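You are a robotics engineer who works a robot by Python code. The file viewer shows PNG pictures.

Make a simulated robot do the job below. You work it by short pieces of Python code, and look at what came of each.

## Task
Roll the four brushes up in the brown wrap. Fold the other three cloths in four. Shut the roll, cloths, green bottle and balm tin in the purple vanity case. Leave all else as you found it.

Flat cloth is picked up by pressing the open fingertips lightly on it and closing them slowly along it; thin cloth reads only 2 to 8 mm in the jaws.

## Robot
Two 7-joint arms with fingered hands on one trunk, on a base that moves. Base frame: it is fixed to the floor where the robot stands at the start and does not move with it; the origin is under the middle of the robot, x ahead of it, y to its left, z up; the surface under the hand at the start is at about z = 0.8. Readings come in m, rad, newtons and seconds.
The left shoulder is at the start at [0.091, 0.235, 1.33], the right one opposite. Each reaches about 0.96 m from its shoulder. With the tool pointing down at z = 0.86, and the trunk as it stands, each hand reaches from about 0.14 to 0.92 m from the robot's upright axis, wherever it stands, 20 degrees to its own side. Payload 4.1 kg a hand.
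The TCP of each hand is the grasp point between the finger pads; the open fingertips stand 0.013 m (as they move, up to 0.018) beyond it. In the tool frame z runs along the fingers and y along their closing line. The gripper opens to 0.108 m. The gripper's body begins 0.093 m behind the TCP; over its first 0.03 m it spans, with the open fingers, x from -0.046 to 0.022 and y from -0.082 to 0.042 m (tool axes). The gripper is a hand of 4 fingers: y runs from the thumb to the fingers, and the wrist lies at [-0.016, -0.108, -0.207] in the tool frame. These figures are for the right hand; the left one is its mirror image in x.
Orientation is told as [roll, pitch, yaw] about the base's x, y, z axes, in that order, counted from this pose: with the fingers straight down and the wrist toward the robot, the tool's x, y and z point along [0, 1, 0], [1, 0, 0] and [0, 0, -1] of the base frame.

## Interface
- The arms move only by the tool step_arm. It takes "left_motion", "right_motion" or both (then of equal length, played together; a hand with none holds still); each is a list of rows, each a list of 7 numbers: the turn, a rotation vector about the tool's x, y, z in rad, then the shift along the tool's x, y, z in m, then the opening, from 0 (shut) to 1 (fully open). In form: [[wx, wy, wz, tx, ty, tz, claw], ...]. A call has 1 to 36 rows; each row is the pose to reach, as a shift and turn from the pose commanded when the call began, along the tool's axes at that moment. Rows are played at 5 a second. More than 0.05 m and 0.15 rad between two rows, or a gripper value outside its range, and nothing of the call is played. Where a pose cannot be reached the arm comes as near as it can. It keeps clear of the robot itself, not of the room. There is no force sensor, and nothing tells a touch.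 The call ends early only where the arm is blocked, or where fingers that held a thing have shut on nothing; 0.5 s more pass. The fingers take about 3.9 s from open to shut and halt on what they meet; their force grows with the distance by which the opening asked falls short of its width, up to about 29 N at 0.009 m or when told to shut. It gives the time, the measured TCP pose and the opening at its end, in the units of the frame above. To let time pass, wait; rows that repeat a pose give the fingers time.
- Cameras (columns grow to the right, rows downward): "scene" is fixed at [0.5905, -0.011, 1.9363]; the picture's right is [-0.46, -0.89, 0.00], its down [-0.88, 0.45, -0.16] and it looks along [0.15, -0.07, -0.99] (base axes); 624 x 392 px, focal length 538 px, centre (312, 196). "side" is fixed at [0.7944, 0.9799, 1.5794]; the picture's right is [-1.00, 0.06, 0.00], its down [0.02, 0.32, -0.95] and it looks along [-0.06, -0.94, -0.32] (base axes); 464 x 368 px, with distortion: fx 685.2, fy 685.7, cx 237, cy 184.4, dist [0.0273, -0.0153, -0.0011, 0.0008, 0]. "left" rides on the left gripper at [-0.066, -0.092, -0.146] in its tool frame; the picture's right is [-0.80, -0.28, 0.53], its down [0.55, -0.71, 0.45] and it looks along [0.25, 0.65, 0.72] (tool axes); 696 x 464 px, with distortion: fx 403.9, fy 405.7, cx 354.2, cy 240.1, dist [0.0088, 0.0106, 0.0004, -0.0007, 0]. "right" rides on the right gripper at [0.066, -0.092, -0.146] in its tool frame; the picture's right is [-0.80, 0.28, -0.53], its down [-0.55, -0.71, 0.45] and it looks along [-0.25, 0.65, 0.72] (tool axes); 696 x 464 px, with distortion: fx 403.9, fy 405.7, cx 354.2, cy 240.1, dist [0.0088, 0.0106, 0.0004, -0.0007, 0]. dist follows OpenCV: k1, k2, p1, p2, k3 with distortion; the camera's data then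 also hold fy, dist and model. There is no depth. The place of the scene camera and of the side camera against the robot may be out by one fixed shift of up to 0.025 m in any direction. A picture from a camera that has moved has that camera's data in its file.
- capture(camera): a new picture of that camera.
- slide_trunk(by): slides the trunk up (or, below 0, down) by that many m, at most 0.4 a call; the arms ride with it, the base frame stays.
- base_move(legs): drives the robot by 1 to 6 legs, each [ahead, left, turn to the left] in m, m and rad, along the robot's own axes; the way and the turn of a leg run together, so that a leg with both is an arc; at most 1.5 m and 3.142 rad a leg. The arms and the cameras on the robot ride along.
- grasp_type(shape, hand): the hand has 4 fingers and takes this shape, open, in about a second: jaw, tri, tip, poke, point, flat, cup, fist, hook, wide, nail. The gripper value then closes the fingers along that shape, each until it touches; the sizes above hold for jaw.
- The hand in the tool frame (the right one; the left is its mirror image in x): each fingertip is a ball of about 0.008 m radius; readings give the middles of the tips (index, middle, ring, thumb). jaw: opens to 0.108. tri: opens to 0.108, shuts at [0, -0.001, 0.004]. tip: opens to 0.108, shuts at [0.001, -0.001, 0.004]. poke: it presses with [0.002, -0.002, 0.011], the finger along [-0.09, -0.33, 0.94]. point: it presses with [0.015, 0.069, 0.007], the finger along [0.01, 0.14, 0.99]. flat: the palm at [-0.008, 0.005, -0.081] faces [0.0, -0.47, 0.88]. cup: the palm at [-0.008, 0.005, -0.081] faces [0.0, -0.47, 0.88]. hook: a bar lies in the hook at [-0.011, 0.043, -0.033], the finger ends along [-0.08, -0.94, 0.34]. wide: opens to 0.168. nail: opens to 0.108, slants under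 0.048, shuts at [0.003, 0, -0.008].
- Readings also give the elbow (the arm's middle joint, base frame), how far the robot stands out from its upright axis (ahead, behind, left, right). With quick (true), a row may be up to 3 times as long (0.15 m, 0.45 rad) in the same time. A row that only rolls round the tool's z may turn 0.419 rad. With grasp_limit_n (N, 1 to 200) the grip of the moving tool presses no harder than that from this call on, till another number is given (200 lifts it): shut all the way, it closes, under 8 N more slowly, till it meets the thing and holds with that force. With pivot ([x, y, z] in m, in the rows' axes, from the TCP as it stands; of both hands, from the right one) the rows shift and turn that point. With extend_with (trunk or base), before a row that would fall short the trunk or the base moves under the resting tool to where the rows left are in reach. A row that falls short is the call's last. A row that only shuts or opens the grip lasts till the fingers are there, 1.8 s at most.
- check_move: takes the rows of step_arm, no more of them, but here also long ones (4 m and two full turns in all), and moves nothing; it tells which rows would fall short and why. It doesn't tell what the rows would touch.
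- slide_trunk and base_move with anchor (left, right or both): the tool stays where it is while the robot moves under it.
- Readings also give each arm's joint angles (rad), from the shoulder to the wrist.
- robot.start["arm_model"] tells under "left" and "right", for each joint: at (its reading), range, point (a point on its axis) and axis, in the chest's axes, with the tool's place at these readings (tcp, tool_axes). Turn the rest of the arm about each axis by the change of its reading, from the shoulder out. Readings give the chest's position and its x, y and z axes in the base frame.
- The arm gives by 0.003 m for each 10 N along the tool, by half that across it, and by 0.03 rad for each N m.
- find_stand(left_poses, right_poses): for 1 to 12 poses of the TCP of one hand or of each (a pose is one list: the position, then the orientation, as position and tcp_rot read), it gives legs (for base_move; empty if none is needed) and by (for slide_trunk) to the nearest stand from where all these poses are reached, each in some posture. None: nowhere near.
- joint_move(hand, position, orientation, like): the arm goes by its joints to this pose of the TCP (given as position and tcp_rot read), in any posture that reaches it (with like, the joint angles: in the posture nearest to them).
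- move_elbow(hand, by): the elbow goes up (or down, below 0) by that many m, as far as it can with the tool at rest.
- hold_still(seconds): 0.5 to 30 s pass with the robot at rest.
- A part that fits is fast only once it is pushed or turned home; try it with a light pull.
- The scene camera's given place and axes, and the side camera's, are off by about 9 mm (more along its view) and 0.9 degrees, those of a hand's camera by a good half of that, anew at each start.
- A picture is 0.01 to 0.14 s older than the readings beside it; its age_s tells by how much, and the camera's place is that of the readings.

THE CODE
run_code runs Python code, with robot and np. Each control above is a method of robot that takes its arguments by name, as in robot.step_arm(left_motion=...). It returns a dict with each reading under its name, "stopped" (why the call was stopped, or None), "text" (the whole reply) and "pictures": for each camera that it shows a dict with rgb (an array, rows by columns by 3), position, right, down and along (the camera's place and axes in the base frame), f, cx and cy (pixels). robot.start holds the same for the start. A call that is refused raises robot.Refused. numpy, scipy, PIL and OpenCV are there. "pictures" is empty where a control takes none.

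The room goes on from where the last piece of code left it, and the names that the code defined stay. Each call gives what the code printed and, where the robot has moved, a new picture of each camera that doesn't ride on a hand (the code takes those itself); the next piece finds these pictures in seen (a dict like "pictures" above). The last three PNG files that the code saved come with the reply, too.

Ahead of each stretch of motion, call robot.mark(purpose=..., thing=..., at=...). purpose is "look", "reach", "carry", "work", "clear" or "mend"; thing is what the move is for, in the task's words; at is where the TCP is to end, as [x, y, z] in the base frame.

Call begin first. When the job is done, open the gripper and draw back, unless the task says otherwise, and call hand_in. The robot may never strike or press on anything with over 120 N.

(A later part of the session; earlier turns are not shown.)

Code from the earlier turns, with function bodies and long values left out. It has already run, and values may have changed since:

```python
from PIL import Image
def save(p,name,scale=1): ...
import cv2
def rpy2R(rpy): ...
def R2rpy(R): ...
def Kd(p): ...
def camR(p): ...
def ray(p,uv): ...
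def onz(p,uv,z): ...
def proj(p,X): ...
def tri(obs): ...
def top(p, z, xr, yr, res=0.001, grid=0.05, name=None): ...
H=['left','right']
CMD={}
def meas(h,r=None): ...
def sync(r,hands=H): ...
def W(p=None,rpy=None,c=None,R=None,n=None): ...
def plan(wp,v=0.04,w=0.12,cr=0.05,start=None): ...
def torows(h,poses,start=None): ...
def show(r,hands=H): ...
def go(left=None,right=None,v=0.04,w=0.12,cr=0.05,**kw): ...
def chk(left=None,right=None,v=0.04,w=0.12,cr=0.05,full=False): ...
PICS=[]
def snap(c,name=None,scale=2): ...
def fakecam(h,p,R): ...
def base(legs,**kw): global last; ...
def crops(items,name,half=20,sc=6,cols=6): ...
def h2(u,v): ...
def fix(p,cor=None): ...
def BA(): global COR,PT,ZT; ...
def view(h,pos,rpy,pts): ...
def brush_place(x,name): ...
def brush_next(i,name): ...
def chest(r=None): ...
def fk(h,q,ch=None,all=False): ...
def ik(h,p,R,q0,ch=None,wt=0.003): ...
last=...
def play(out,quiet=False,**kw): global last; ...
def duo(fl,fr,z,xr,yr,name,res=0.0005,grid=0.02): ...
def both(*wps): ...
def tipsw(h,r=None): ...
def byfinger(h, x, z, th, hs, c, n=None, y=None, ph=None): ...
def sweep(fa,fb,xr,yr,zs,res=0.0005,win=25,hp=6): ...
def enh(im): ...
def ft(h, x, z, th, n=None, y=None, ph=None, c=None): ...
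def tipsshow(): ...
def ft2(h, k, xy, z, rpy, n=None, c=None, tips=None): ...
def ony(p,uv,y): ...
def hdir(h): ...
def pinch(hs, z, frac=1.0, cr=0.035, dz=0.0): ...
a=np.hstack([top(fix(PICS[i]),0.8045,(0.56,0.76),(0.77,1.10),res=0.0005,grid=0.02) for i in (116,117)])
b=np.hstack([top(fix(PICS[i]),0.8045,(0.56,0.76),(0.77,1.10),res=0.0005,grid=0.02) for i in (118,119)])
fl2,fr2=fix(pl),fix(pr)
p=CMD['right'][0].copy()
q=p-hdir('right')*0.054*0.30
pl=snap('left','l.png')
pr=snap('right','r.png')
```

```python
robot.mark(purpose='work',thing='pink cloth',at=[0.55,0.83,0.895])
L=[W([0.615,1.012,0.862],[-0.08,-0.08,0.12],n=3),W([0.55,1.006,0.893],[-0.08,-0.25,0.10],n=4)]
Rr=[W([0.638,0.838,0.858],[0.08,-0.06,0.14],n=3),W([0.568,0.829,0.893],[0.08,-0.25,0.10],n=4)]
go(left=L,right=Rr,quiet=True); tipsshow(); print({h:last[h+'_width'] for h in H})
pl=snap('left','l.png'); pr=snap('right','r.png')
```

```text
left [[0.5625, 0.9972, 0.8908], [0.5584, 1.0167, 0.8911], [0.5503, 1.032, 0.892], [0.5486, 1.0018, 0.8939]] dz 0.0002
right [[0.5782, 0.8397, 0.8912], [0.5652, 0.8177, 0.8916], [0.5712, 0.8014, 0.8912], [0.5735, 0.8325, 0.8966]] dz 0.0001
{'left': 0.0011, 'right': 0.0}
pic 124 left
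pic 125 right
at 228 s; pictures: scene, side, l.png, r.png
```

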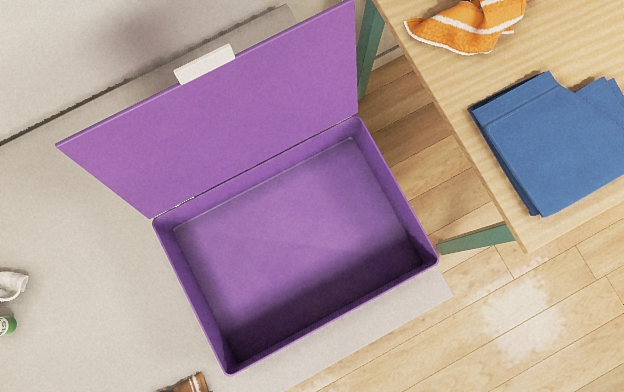

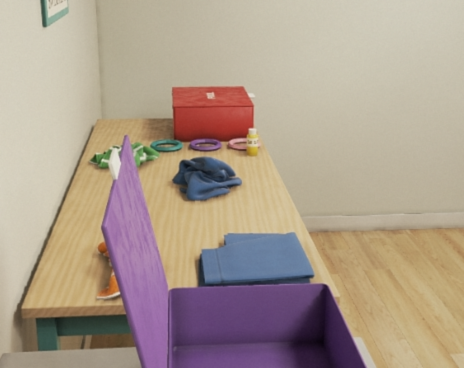

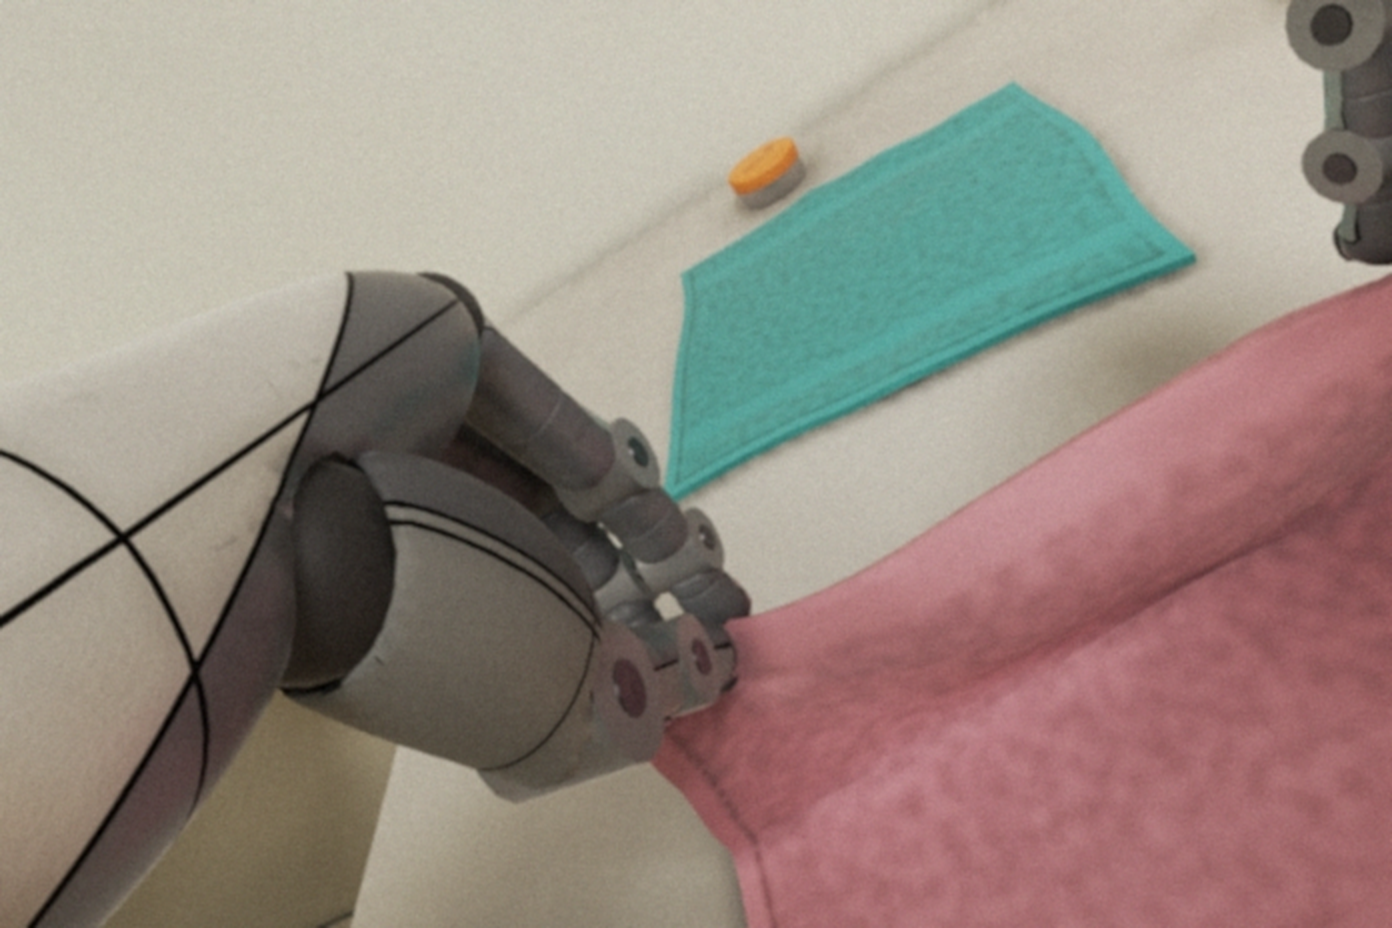

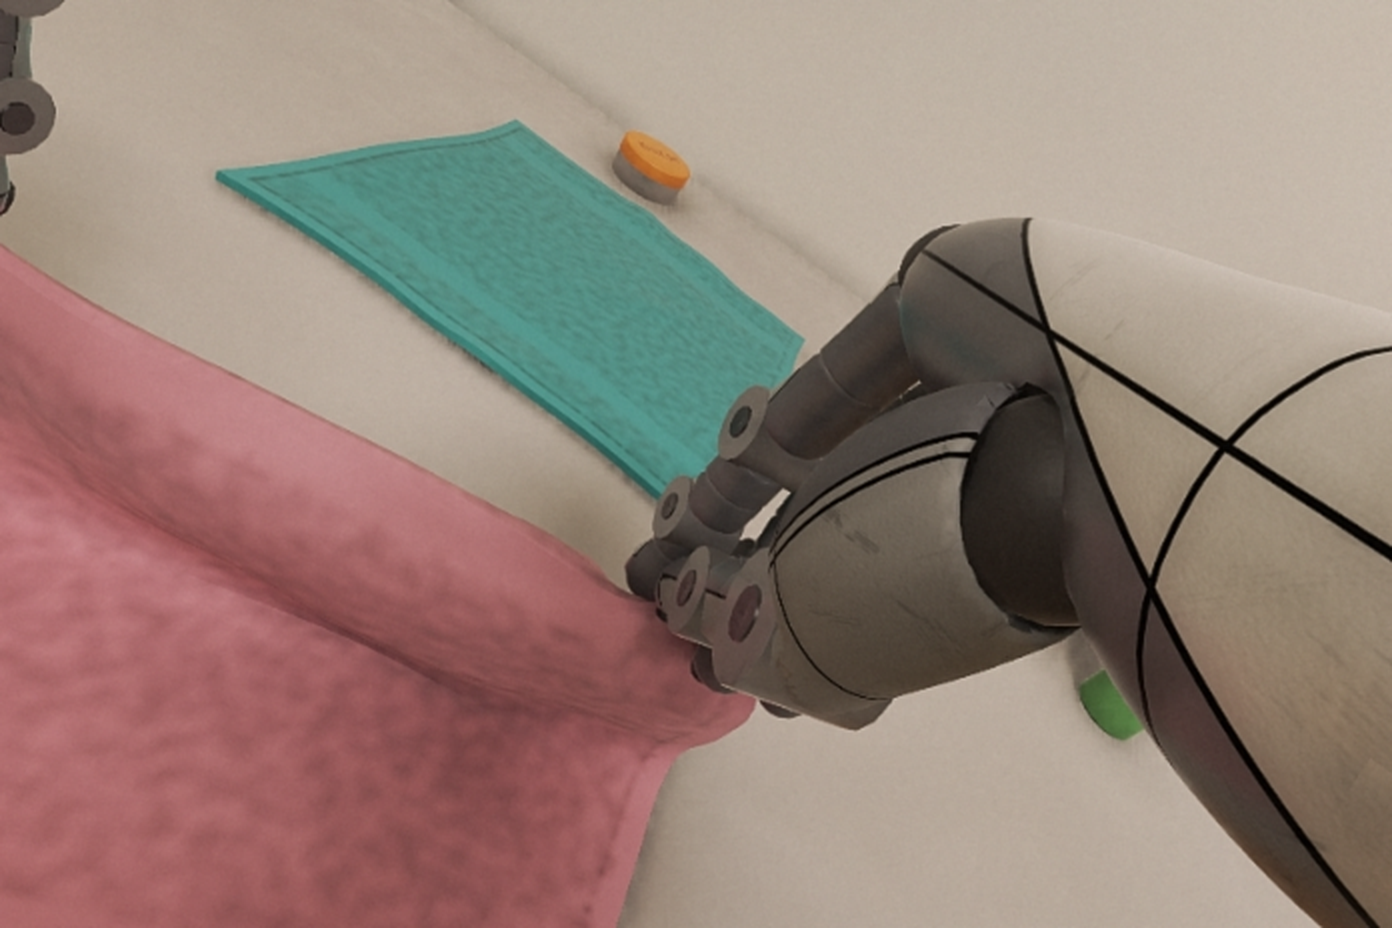

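```python
import matplotlib
matplotlib.use('Agg')
import matplotlib.pyplot as plt
def hmap(fa,fb,xr,yr,zs,res=0.001,win=13,hp=4,thr=0.55,name='h.png',zshow=None):
    S=sweep(fa,fb,xr,yr,zs,res=res,win=win,hp=hp)
    Z=zs[S.argmax(0)].astype(float); M=S.max(0); Z[M<thr]=np.nan
    fig,ax=plt.subplots(figsize=(12,12*(xr[1]-xr[0])/(yr[1]-yr[0])+0.5))
    im=ax.imshow(Z,extent=(yr[1],yr[0],xr[0],xr[1]),cmap='turbo'); plt.colorbar(im,ax=ax); ax.grid(alpha=0.3)
    plt.tight_layout(); fig.savefig(name,dpi=100); plt.close(fig)
    return Z
fl2,fr2=fix(pl),fix(pr)
Z=hmap(fl2,fr2,(0.50,0.66),(0.78,1.06),np.arange(0.80,0.905,0.002),win=15)
# right end of the wave: rays on the planes y=const
for uv in [(755,705),(720,738),(670,765),(640,830),(620,925)]:
    print(uv,[ony(fr2,h2(*uv),y).round(3).tolist() for y in (0.80,0.815,0.83)])
print(last['right_fingertips'],last['left_fingertips'])
```

```text
Traceback (most recent call last):
  File "code100", line 1, in <module>
    import matplotlib
ModuleNotFoundError: No module named 'matplotlib'
at 228 s; pictures: none, as the robot has not moved
```

```python
def hmap(fa,fb,xr,yr,zs,res=0.001,win=13,hp=4,thr=0.55,name='h.png',up=4,grid=0.02):
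    S=sweep(fa,fb,xr,yr,zs,res=res,win=win,hp=hp)
    Z=zs[S.argmax(0)].astype(float); M=S.max(0)
    im=cv2.applyColorMap(((Z-zs[0])/(zs[-1]-zs[0])*255).astype(np.uint8),cv2.COLORMAP_TURBO)[:,:,::-1].copy()
    im[M<thr]=255; Z[M<thr]=np.nan
    im=cv2.resize(im,None,fx=up,fy=up,interpolation=cv2.INTER_NEAREST)
    for x in np.arange(np.ceil(xr[0]/grid)*grid,xr[1],grid):
        r=int(round((xr[1]-x)/res*up)); cv2.line(im,(0,r),(im.shape[1],r),(90,90,90),1); cv2.putText(im,'%.2f'%x,(2,r-2),0,0.4,(0,0,0),1)
    for y in np.arange(np.ceil(yr[0]/grid)*grid,yr[1],grid):
        c=int(round((yr[1]-y)/res*up)); cv2.line(im,(c,0),(c,im.shape[0]),(90,90,90),1); cv2.putText(im,'%.2f'%y,(c+1,12),0,0.4,(0,0,0),1)
    bar=cv2.applyColorMap(np.tile(np.linspace(255,0,im.shape[0]).astype(np.uint8)[:,None],(1,60)),cv2.COLORMAP_TURBO)[:,:,::-1].copy()
    for z in np.arange(np.ceil(zs[0]*100)/100,zs[-1],0.01):
        cv2.putText(bar,'%.2f'%z,(5,int((1-(z-zs[0])/(zs[-1]-zs[0]))*im.shape[0])+4),0,0.45,(255,255,255),1)
    Image.fromarray(np.hstack([im,bar])).save(name)
    return Z
fl2,fr2=fix(pl),fix(pr)
Z=hmap(fl2,fr2,(0.50,0.66),(0.78,1.06),np.arange(0.80,0.905,0.002),win=15)
for uv in [(755,705),(720,738),(670,765),(640,830),(620,925)]:
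    print(uv,[ony(fr2,h2(*uv),y).round(3).tolist() for y in (0.80,0.815,0.83)])
print(last['right_fingertips'],last['left_fingertips'])
```

```text
(755, 705) [[0.579, 0.8, 0.873], [0.546, 0.815, 0.907], [0.512, 0.83, 0.94]]
(720, 738) [[0.579, 0.8, 0.857], [0.545, 0.815, 0.894], [0.512, 0.83, 0.931]]
(670, 765) [[0.588, 0.8, 0.825], [0.553, 0.815, 0.869], [0.517, 0.83, 0.914]]
(640, 830) [[0.57, 0.8, 0.818], [0.538, 0.815, 0.864], [0.507, 0.83, 0.91]]
(620, 925) [[0.539, 0.8, 0.828], [0.515, 0.815, 0.872], [0.491, 0.83, 0.916]]
[[0.0105, 0.011, 0.0057], [-0.0098, -0.0034, -0.0001], [-0.0266, 0.0007, 0.0], [0.0043, 0.0072, -0.0014]] [[-0.0087, 0.0112, 0.006], [0.011, 0.0092, 0.0037], [0.0268, 0.0032, 0.0], [-0.0032, -0.001, -0.0007]]
at 228 s; pictures: h.png
```

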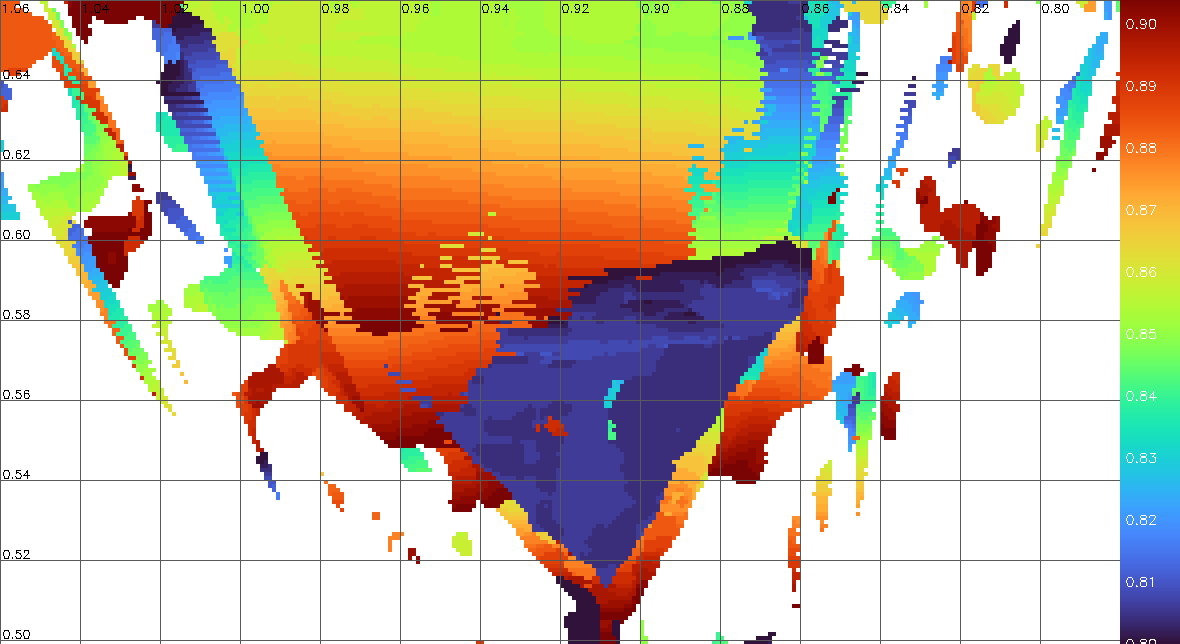

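```python
robot.mark(purpose='mend',thing='pink cloth',at=[0.582,0.832,0.866])
go(right=[W([0.578,0.832,0.893],[0.08,-0.15,0.10],c=0.38)],quiet=True); tipsshow(); print({h:last[h+'_width'] for h in H})
pl=snap('left','l.png'); pr=snap('right','r.png')
fa,fb=fix(PICS[125]),fix(pr)
Z=hmap(fb,fix(pl),(0.50,0.66),(0.78,1.06),np.arange(0.80,0.905,0.002),win=11,hp=2.5,thr=0.6)
```

```text
left [[0.5629, 0.9971, 0.8908], [0.5588, 1.0166, 0.8911], [0.5507, 1.0319, 0.892], [0.549, 1.0017, 0.8939]] dz 0.0002
right [[0.6045, 0.8414, 0.8943], [0.6056, 0.8236, 0.893], [0.6075, 0.8061, 0.8955], [0.5515, 0.826, 0.8856]] dz 0.0006
{'left': 0.0011, 'right': 0.0346}
pic 126 left
pic 127 right
at 230 s; pictures: scene, side, l.png, r.png, h.png
```

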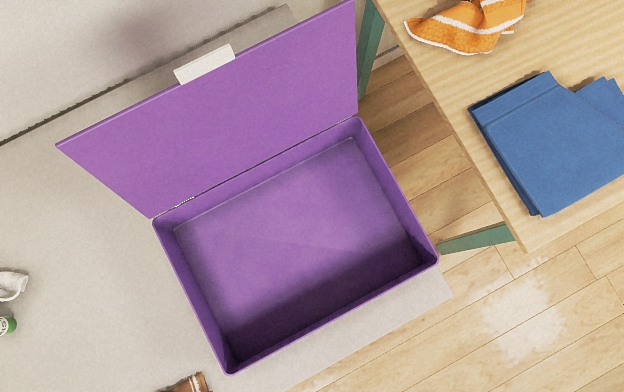

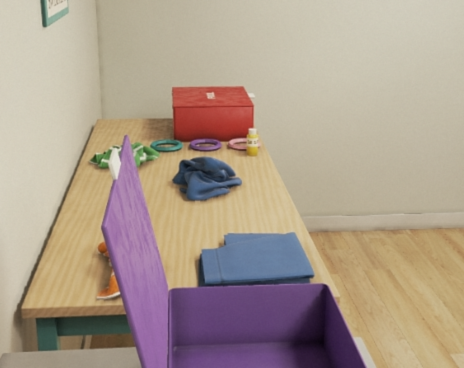

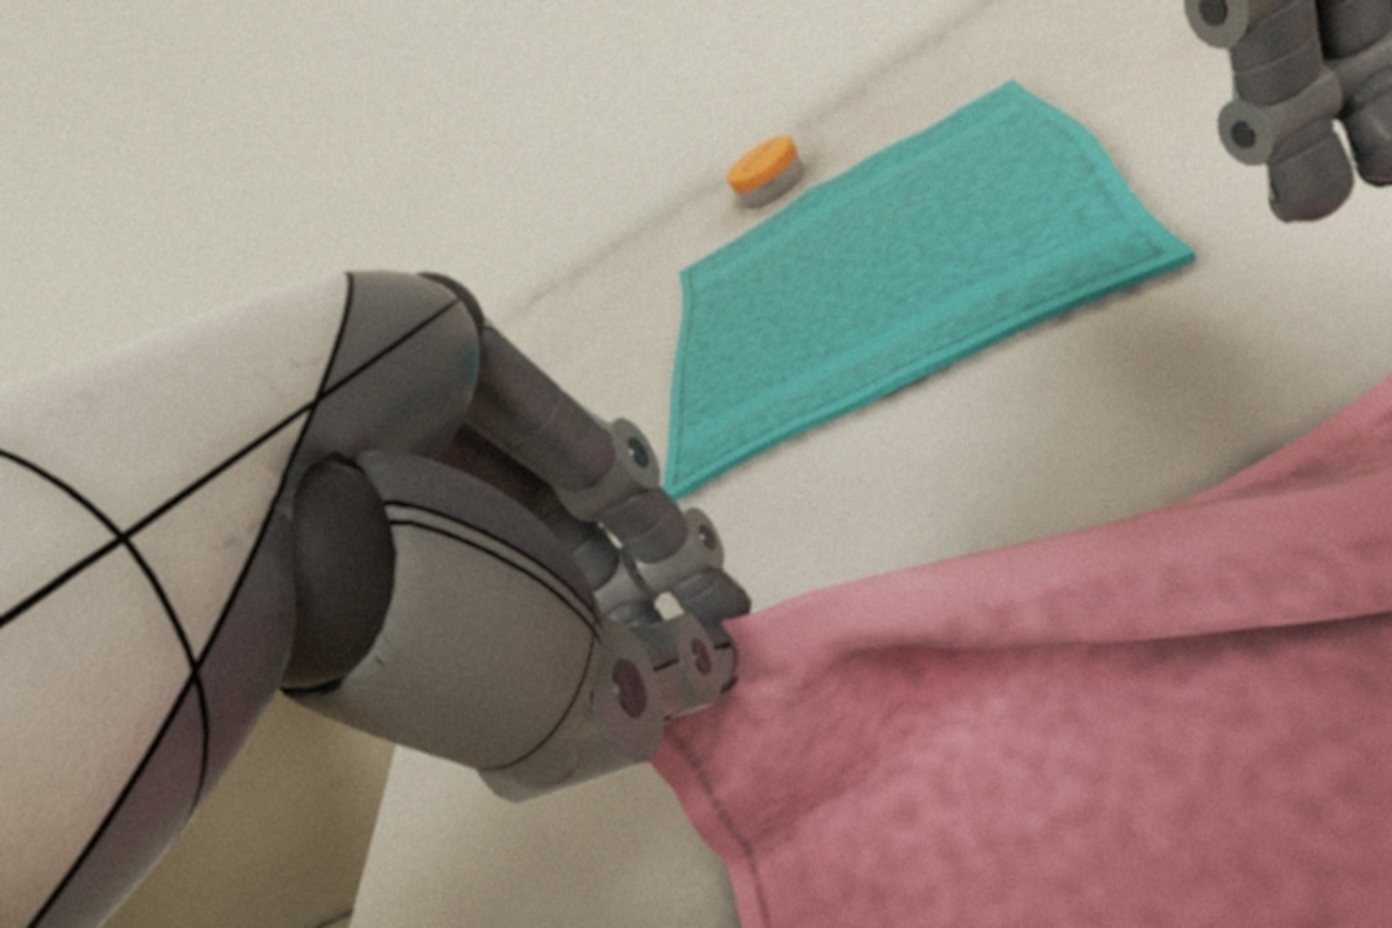

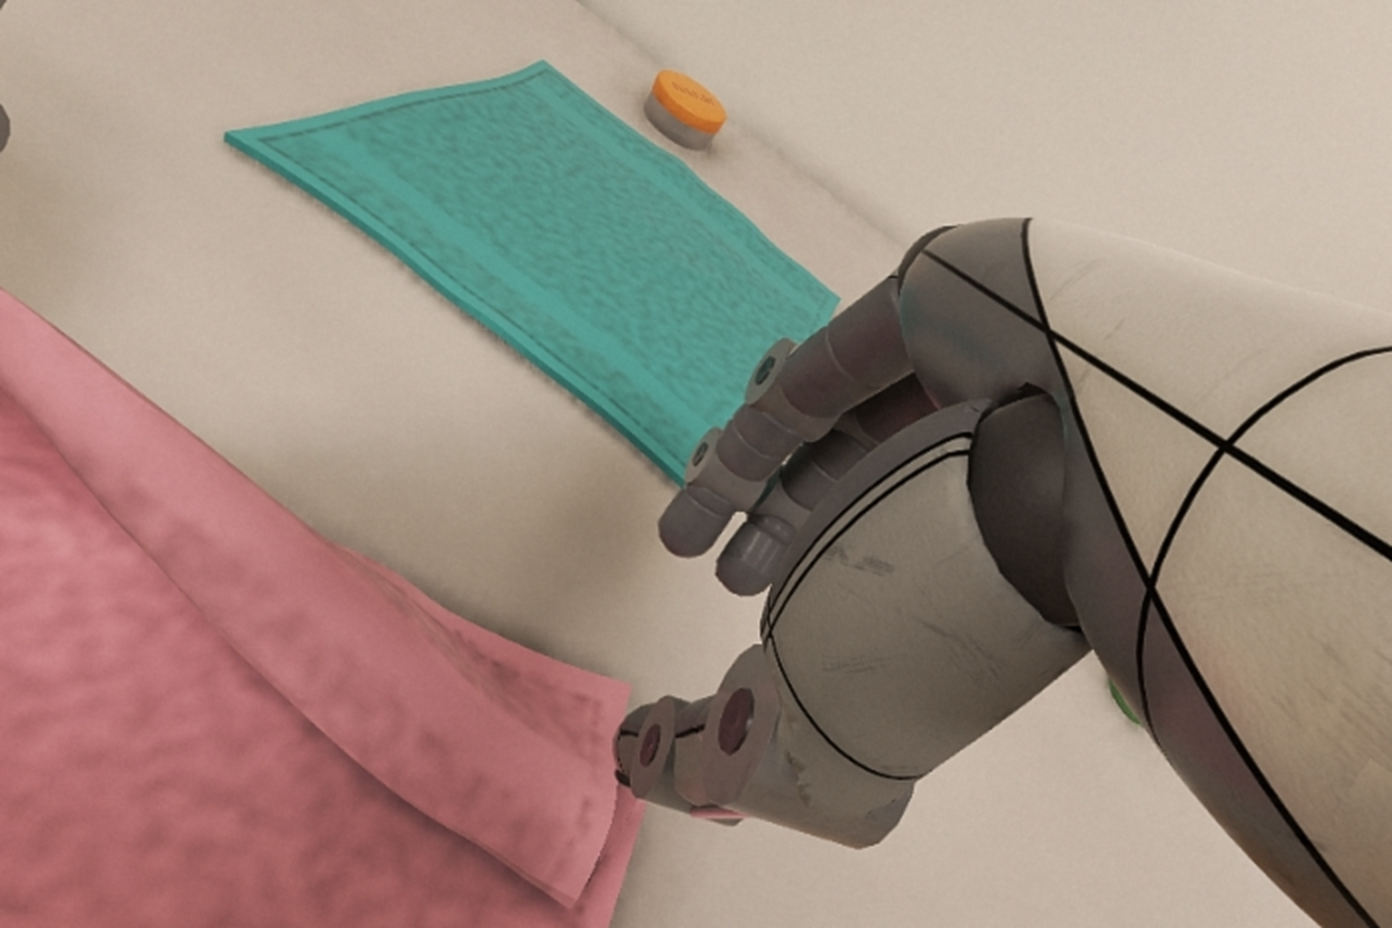

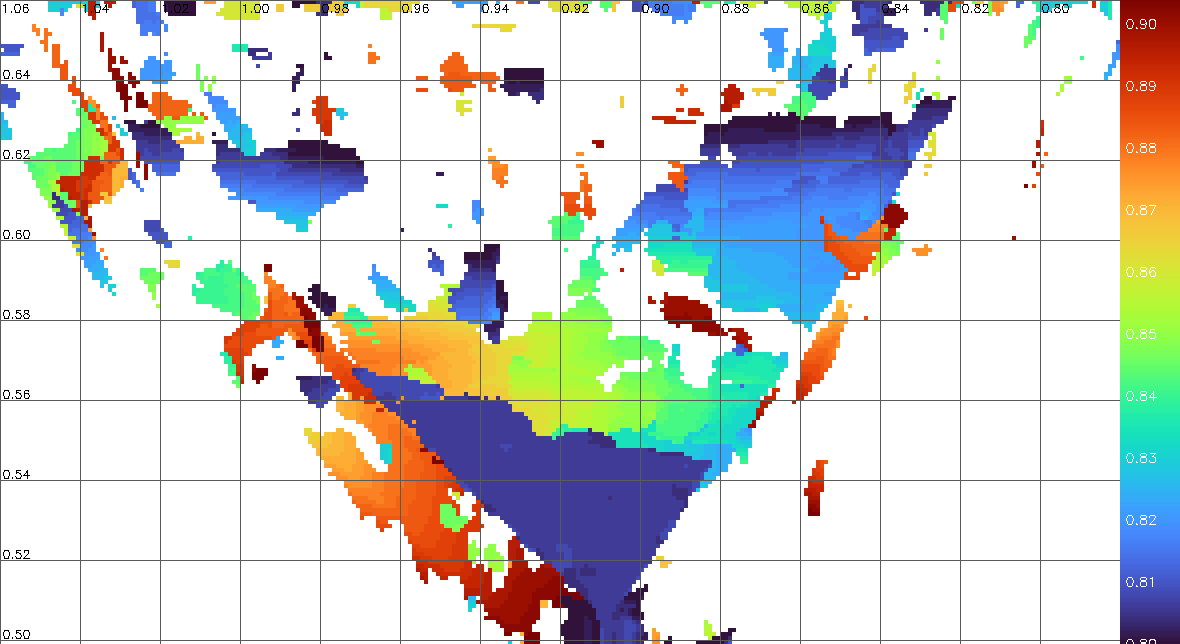

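```python
fl2,fr2=fix(pl),fix(pr)
for z in (0.805,0.81,0.815): print(z,onz(fr2,h2(630,685),z).round(4),onz(fr2,h2(470,622),z).round(4),onz(fl2,h2(1390,380),z).round(4))
Image.fromarray(np.vstack([np.hstack([top(f,z,(0.50,0.68),(0.77,0.95),res=0.0004,grid=0.02) for f in (fl2,fr2)]) for z in (0.806,0.816)])).save('e.png')
```

```text
0.805 [0.6207 0.8186 0.805 ] [0.6077 0.8738 0.805 ] [0.6212 0.8174 0.805 ]
0.81 [0.6171 0.8197 0.81  ] [0.6044 0.8737 0.81  ] [0.6167 0.8201 0.81  ]
0.815 [0.6134 0.8208 0.815 ] [0.6011 0.8736 0.815 ] [0.6122 0.8228 0.815 ]
at 230 s; pictures: e.png
```

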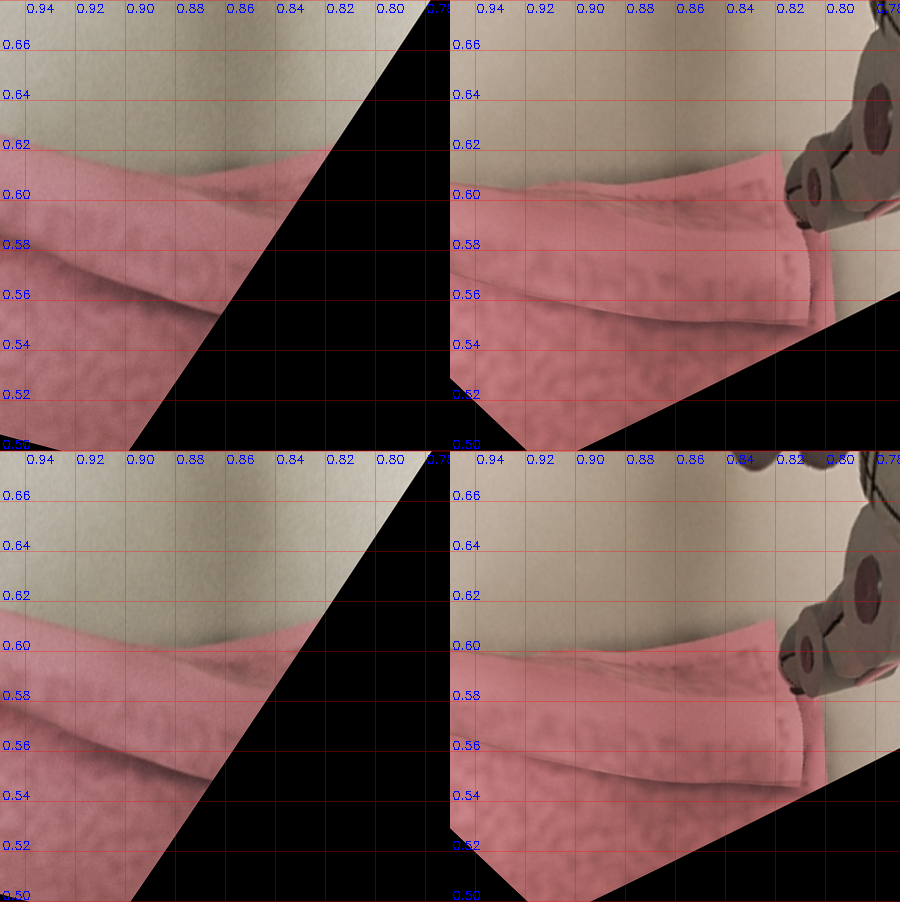

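```python
o=[0.08,0.215,0.15]
R_=rpy2R(o); t=np.array([[-0.0095,0.026,0.0042],[-0.003,-0.026,0.003]])@R_.T
p=np.array([0.626,0.838,0.8078])-t[0]; print(p,p+t[1])
robot.mark(purpose='mend',thing='pink cloth',at=p.round(3).tolist())
go(right=[W(p+[0.002,0,0.03],o,c=0.335,n=4),W(p,n=3)],quiet=True); tipsshow()
pr=snap('right','r0.png')
q=p-R_[:,1]*0.054*0.25
go(right=[W(q,c=0.08),W(q,c=0.02,n=3)],cr=0.035,quiet=True,grasp_limit_n=12); tipsshow(); print({h:last[h+'_width'] for h in H})
pl=snap('left','l.png'); pr=snap('right','r.png')
```

```text
[0.6006 0.8434 0.8182] [0.5752 0.8368 0.8206]
left [[0.5628, 0.9972, 0.8906], [0.5587, 1.0167, 0.8909], [0.5506, 1.032, 0.8918], [0.5489, 1.0018, 0.8937]] dz 0.0
right [[0.6237, 0.8542, 0.809], [0.626, 0.8369, 0.8086], [0.63, 0.8194, 0.8105], [0.5732, 0.8365, 0.8206]] dz 0.0003
pic 128 right
left [[0.5628, 0.9972, 0.8907], [0.5587, 1.0167, 0.891], [0.5506, 1.032, 0.8919], [0.5489, 1.0018, 0.8938]] dz 0.0001
right [[0.5967, 0.8502, 0.8168], [0.5997, 0.8337, 0.8138], [0.5988, 0.815, 0.8177], [0.5816, 0.8409, 0.8218]] dz 0.0005
{'left': 0.0011, 'right': 0.0118}
pic 129 left
pic 130 right
at 235 s; pictures: scene, side, r0.png, l.png, r.png
```

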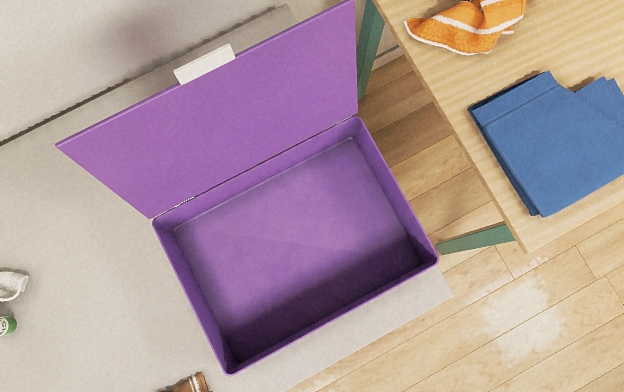

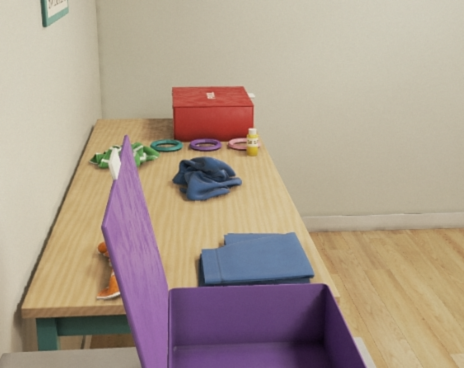

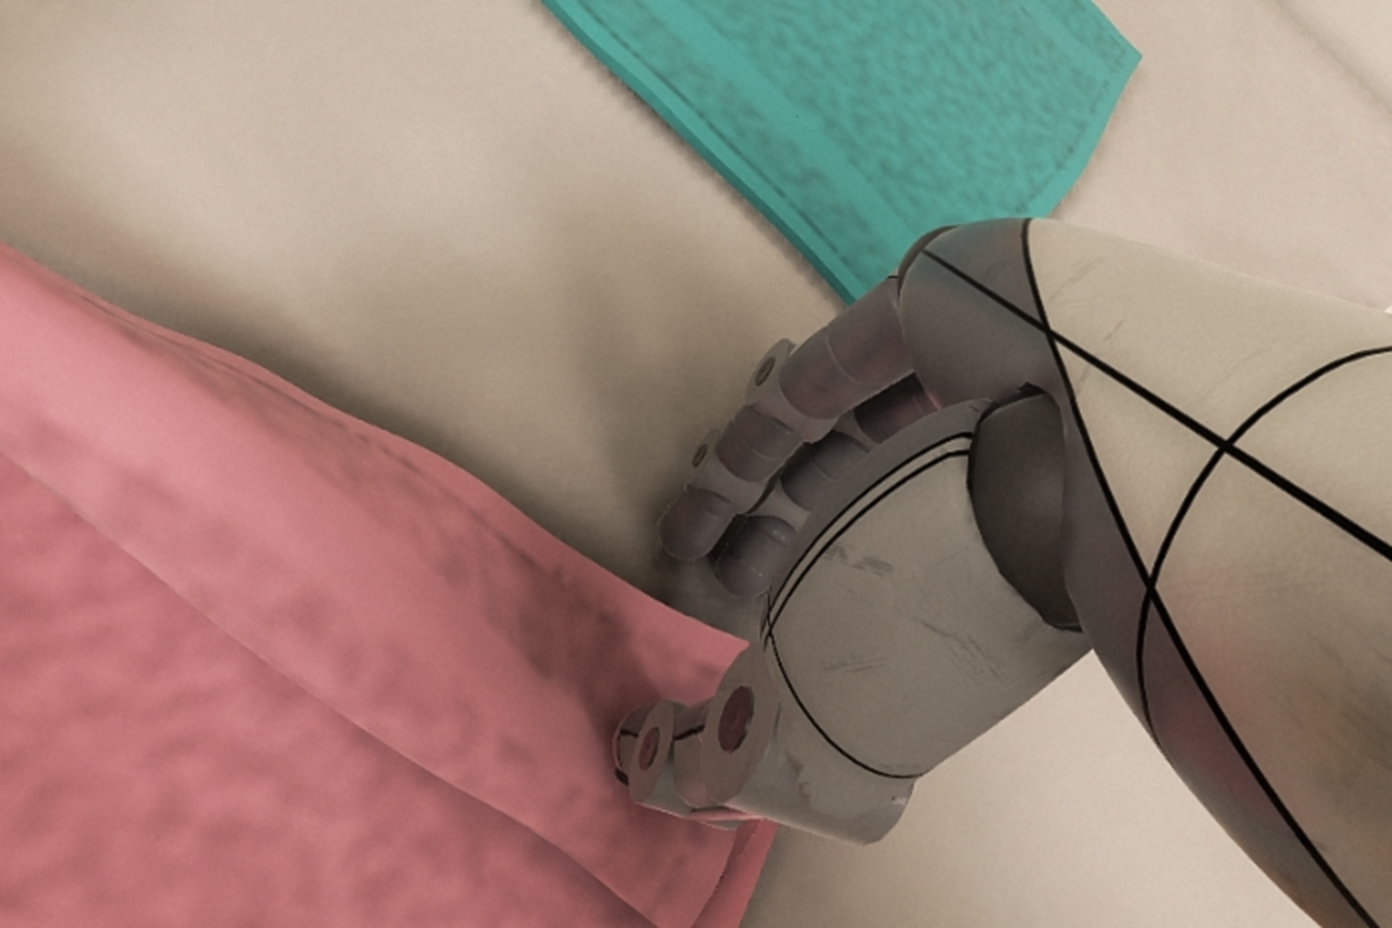

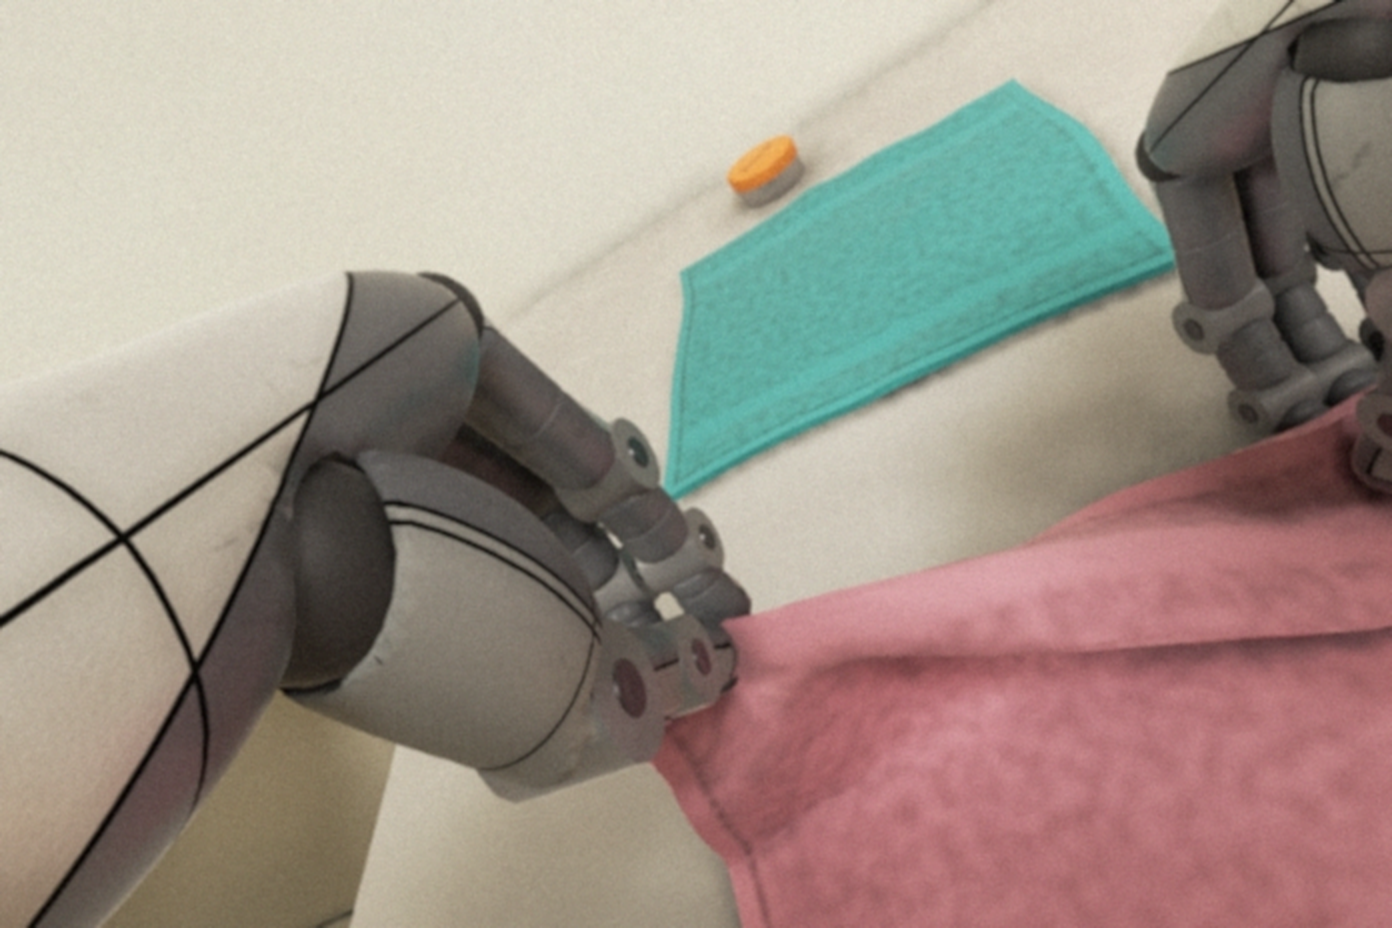

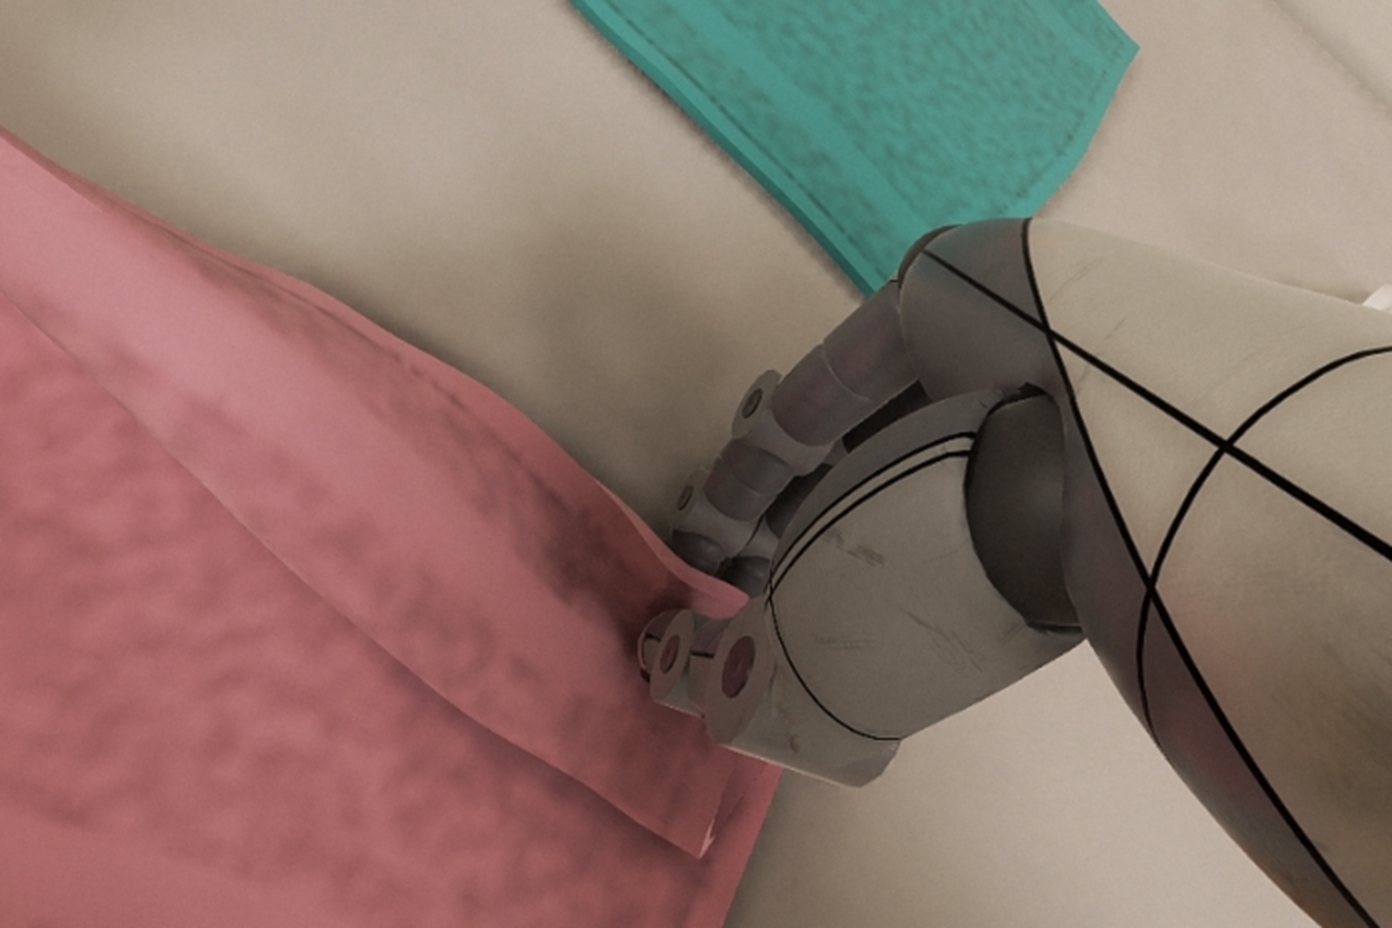

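```python
robot.mark(purpose='work',thing='pink cloth',at=[0.485,0.82,0.865])
L=[W([0.548,1.006,0.893],n=3),W([0.535,1.005,0.892],[-0.08,-0.27,0.10],n=2),W([0.478,1.001,0.868],[-0.08,-0.40,0.09],n=4)]
Rr=[W([0.582,0.838,0.865],[0.08,0.03,0.13],n=3),W([0.553,0.831,0.892],[0.08,-0.15,0.10],n=2),W([0.487,0.821,0.868],[0.08,-0.38,0.09],n=4)]
go(left=L,right=Rr,quiet=True); tipsshow(); print({h:last[h+'_width'] for h in H})
pl=snap('left','l.png'); pr=snap('right','r.png')
fl2,fr2=fix(pl),fix(pr)
duo(fl2,fr2,0.8045,(0.38,0.62),(0.75,1.09),'e.png')
```

```text
left [[0.491, 0.9919, 0.8691], [0.4866, 1.0115, 0.8673], [0.4787, 1.0269, 0.8672], [0.4764, 0.9967, 0.8684]] dz -0.0001
right [[0.4976, 0.8289, 0.8685], [0.4997, 0.8117, 0.868], [0.4954, 0.7937, 0.8683], [0.4819, 0.8205, 0.8648]] dz -0.0002
{'left': 0.0011, 'right': 0.008}
pic 131 left
pic 132 right
at 238 s; pictures: scene, side, l.png, r.png, e.png
```

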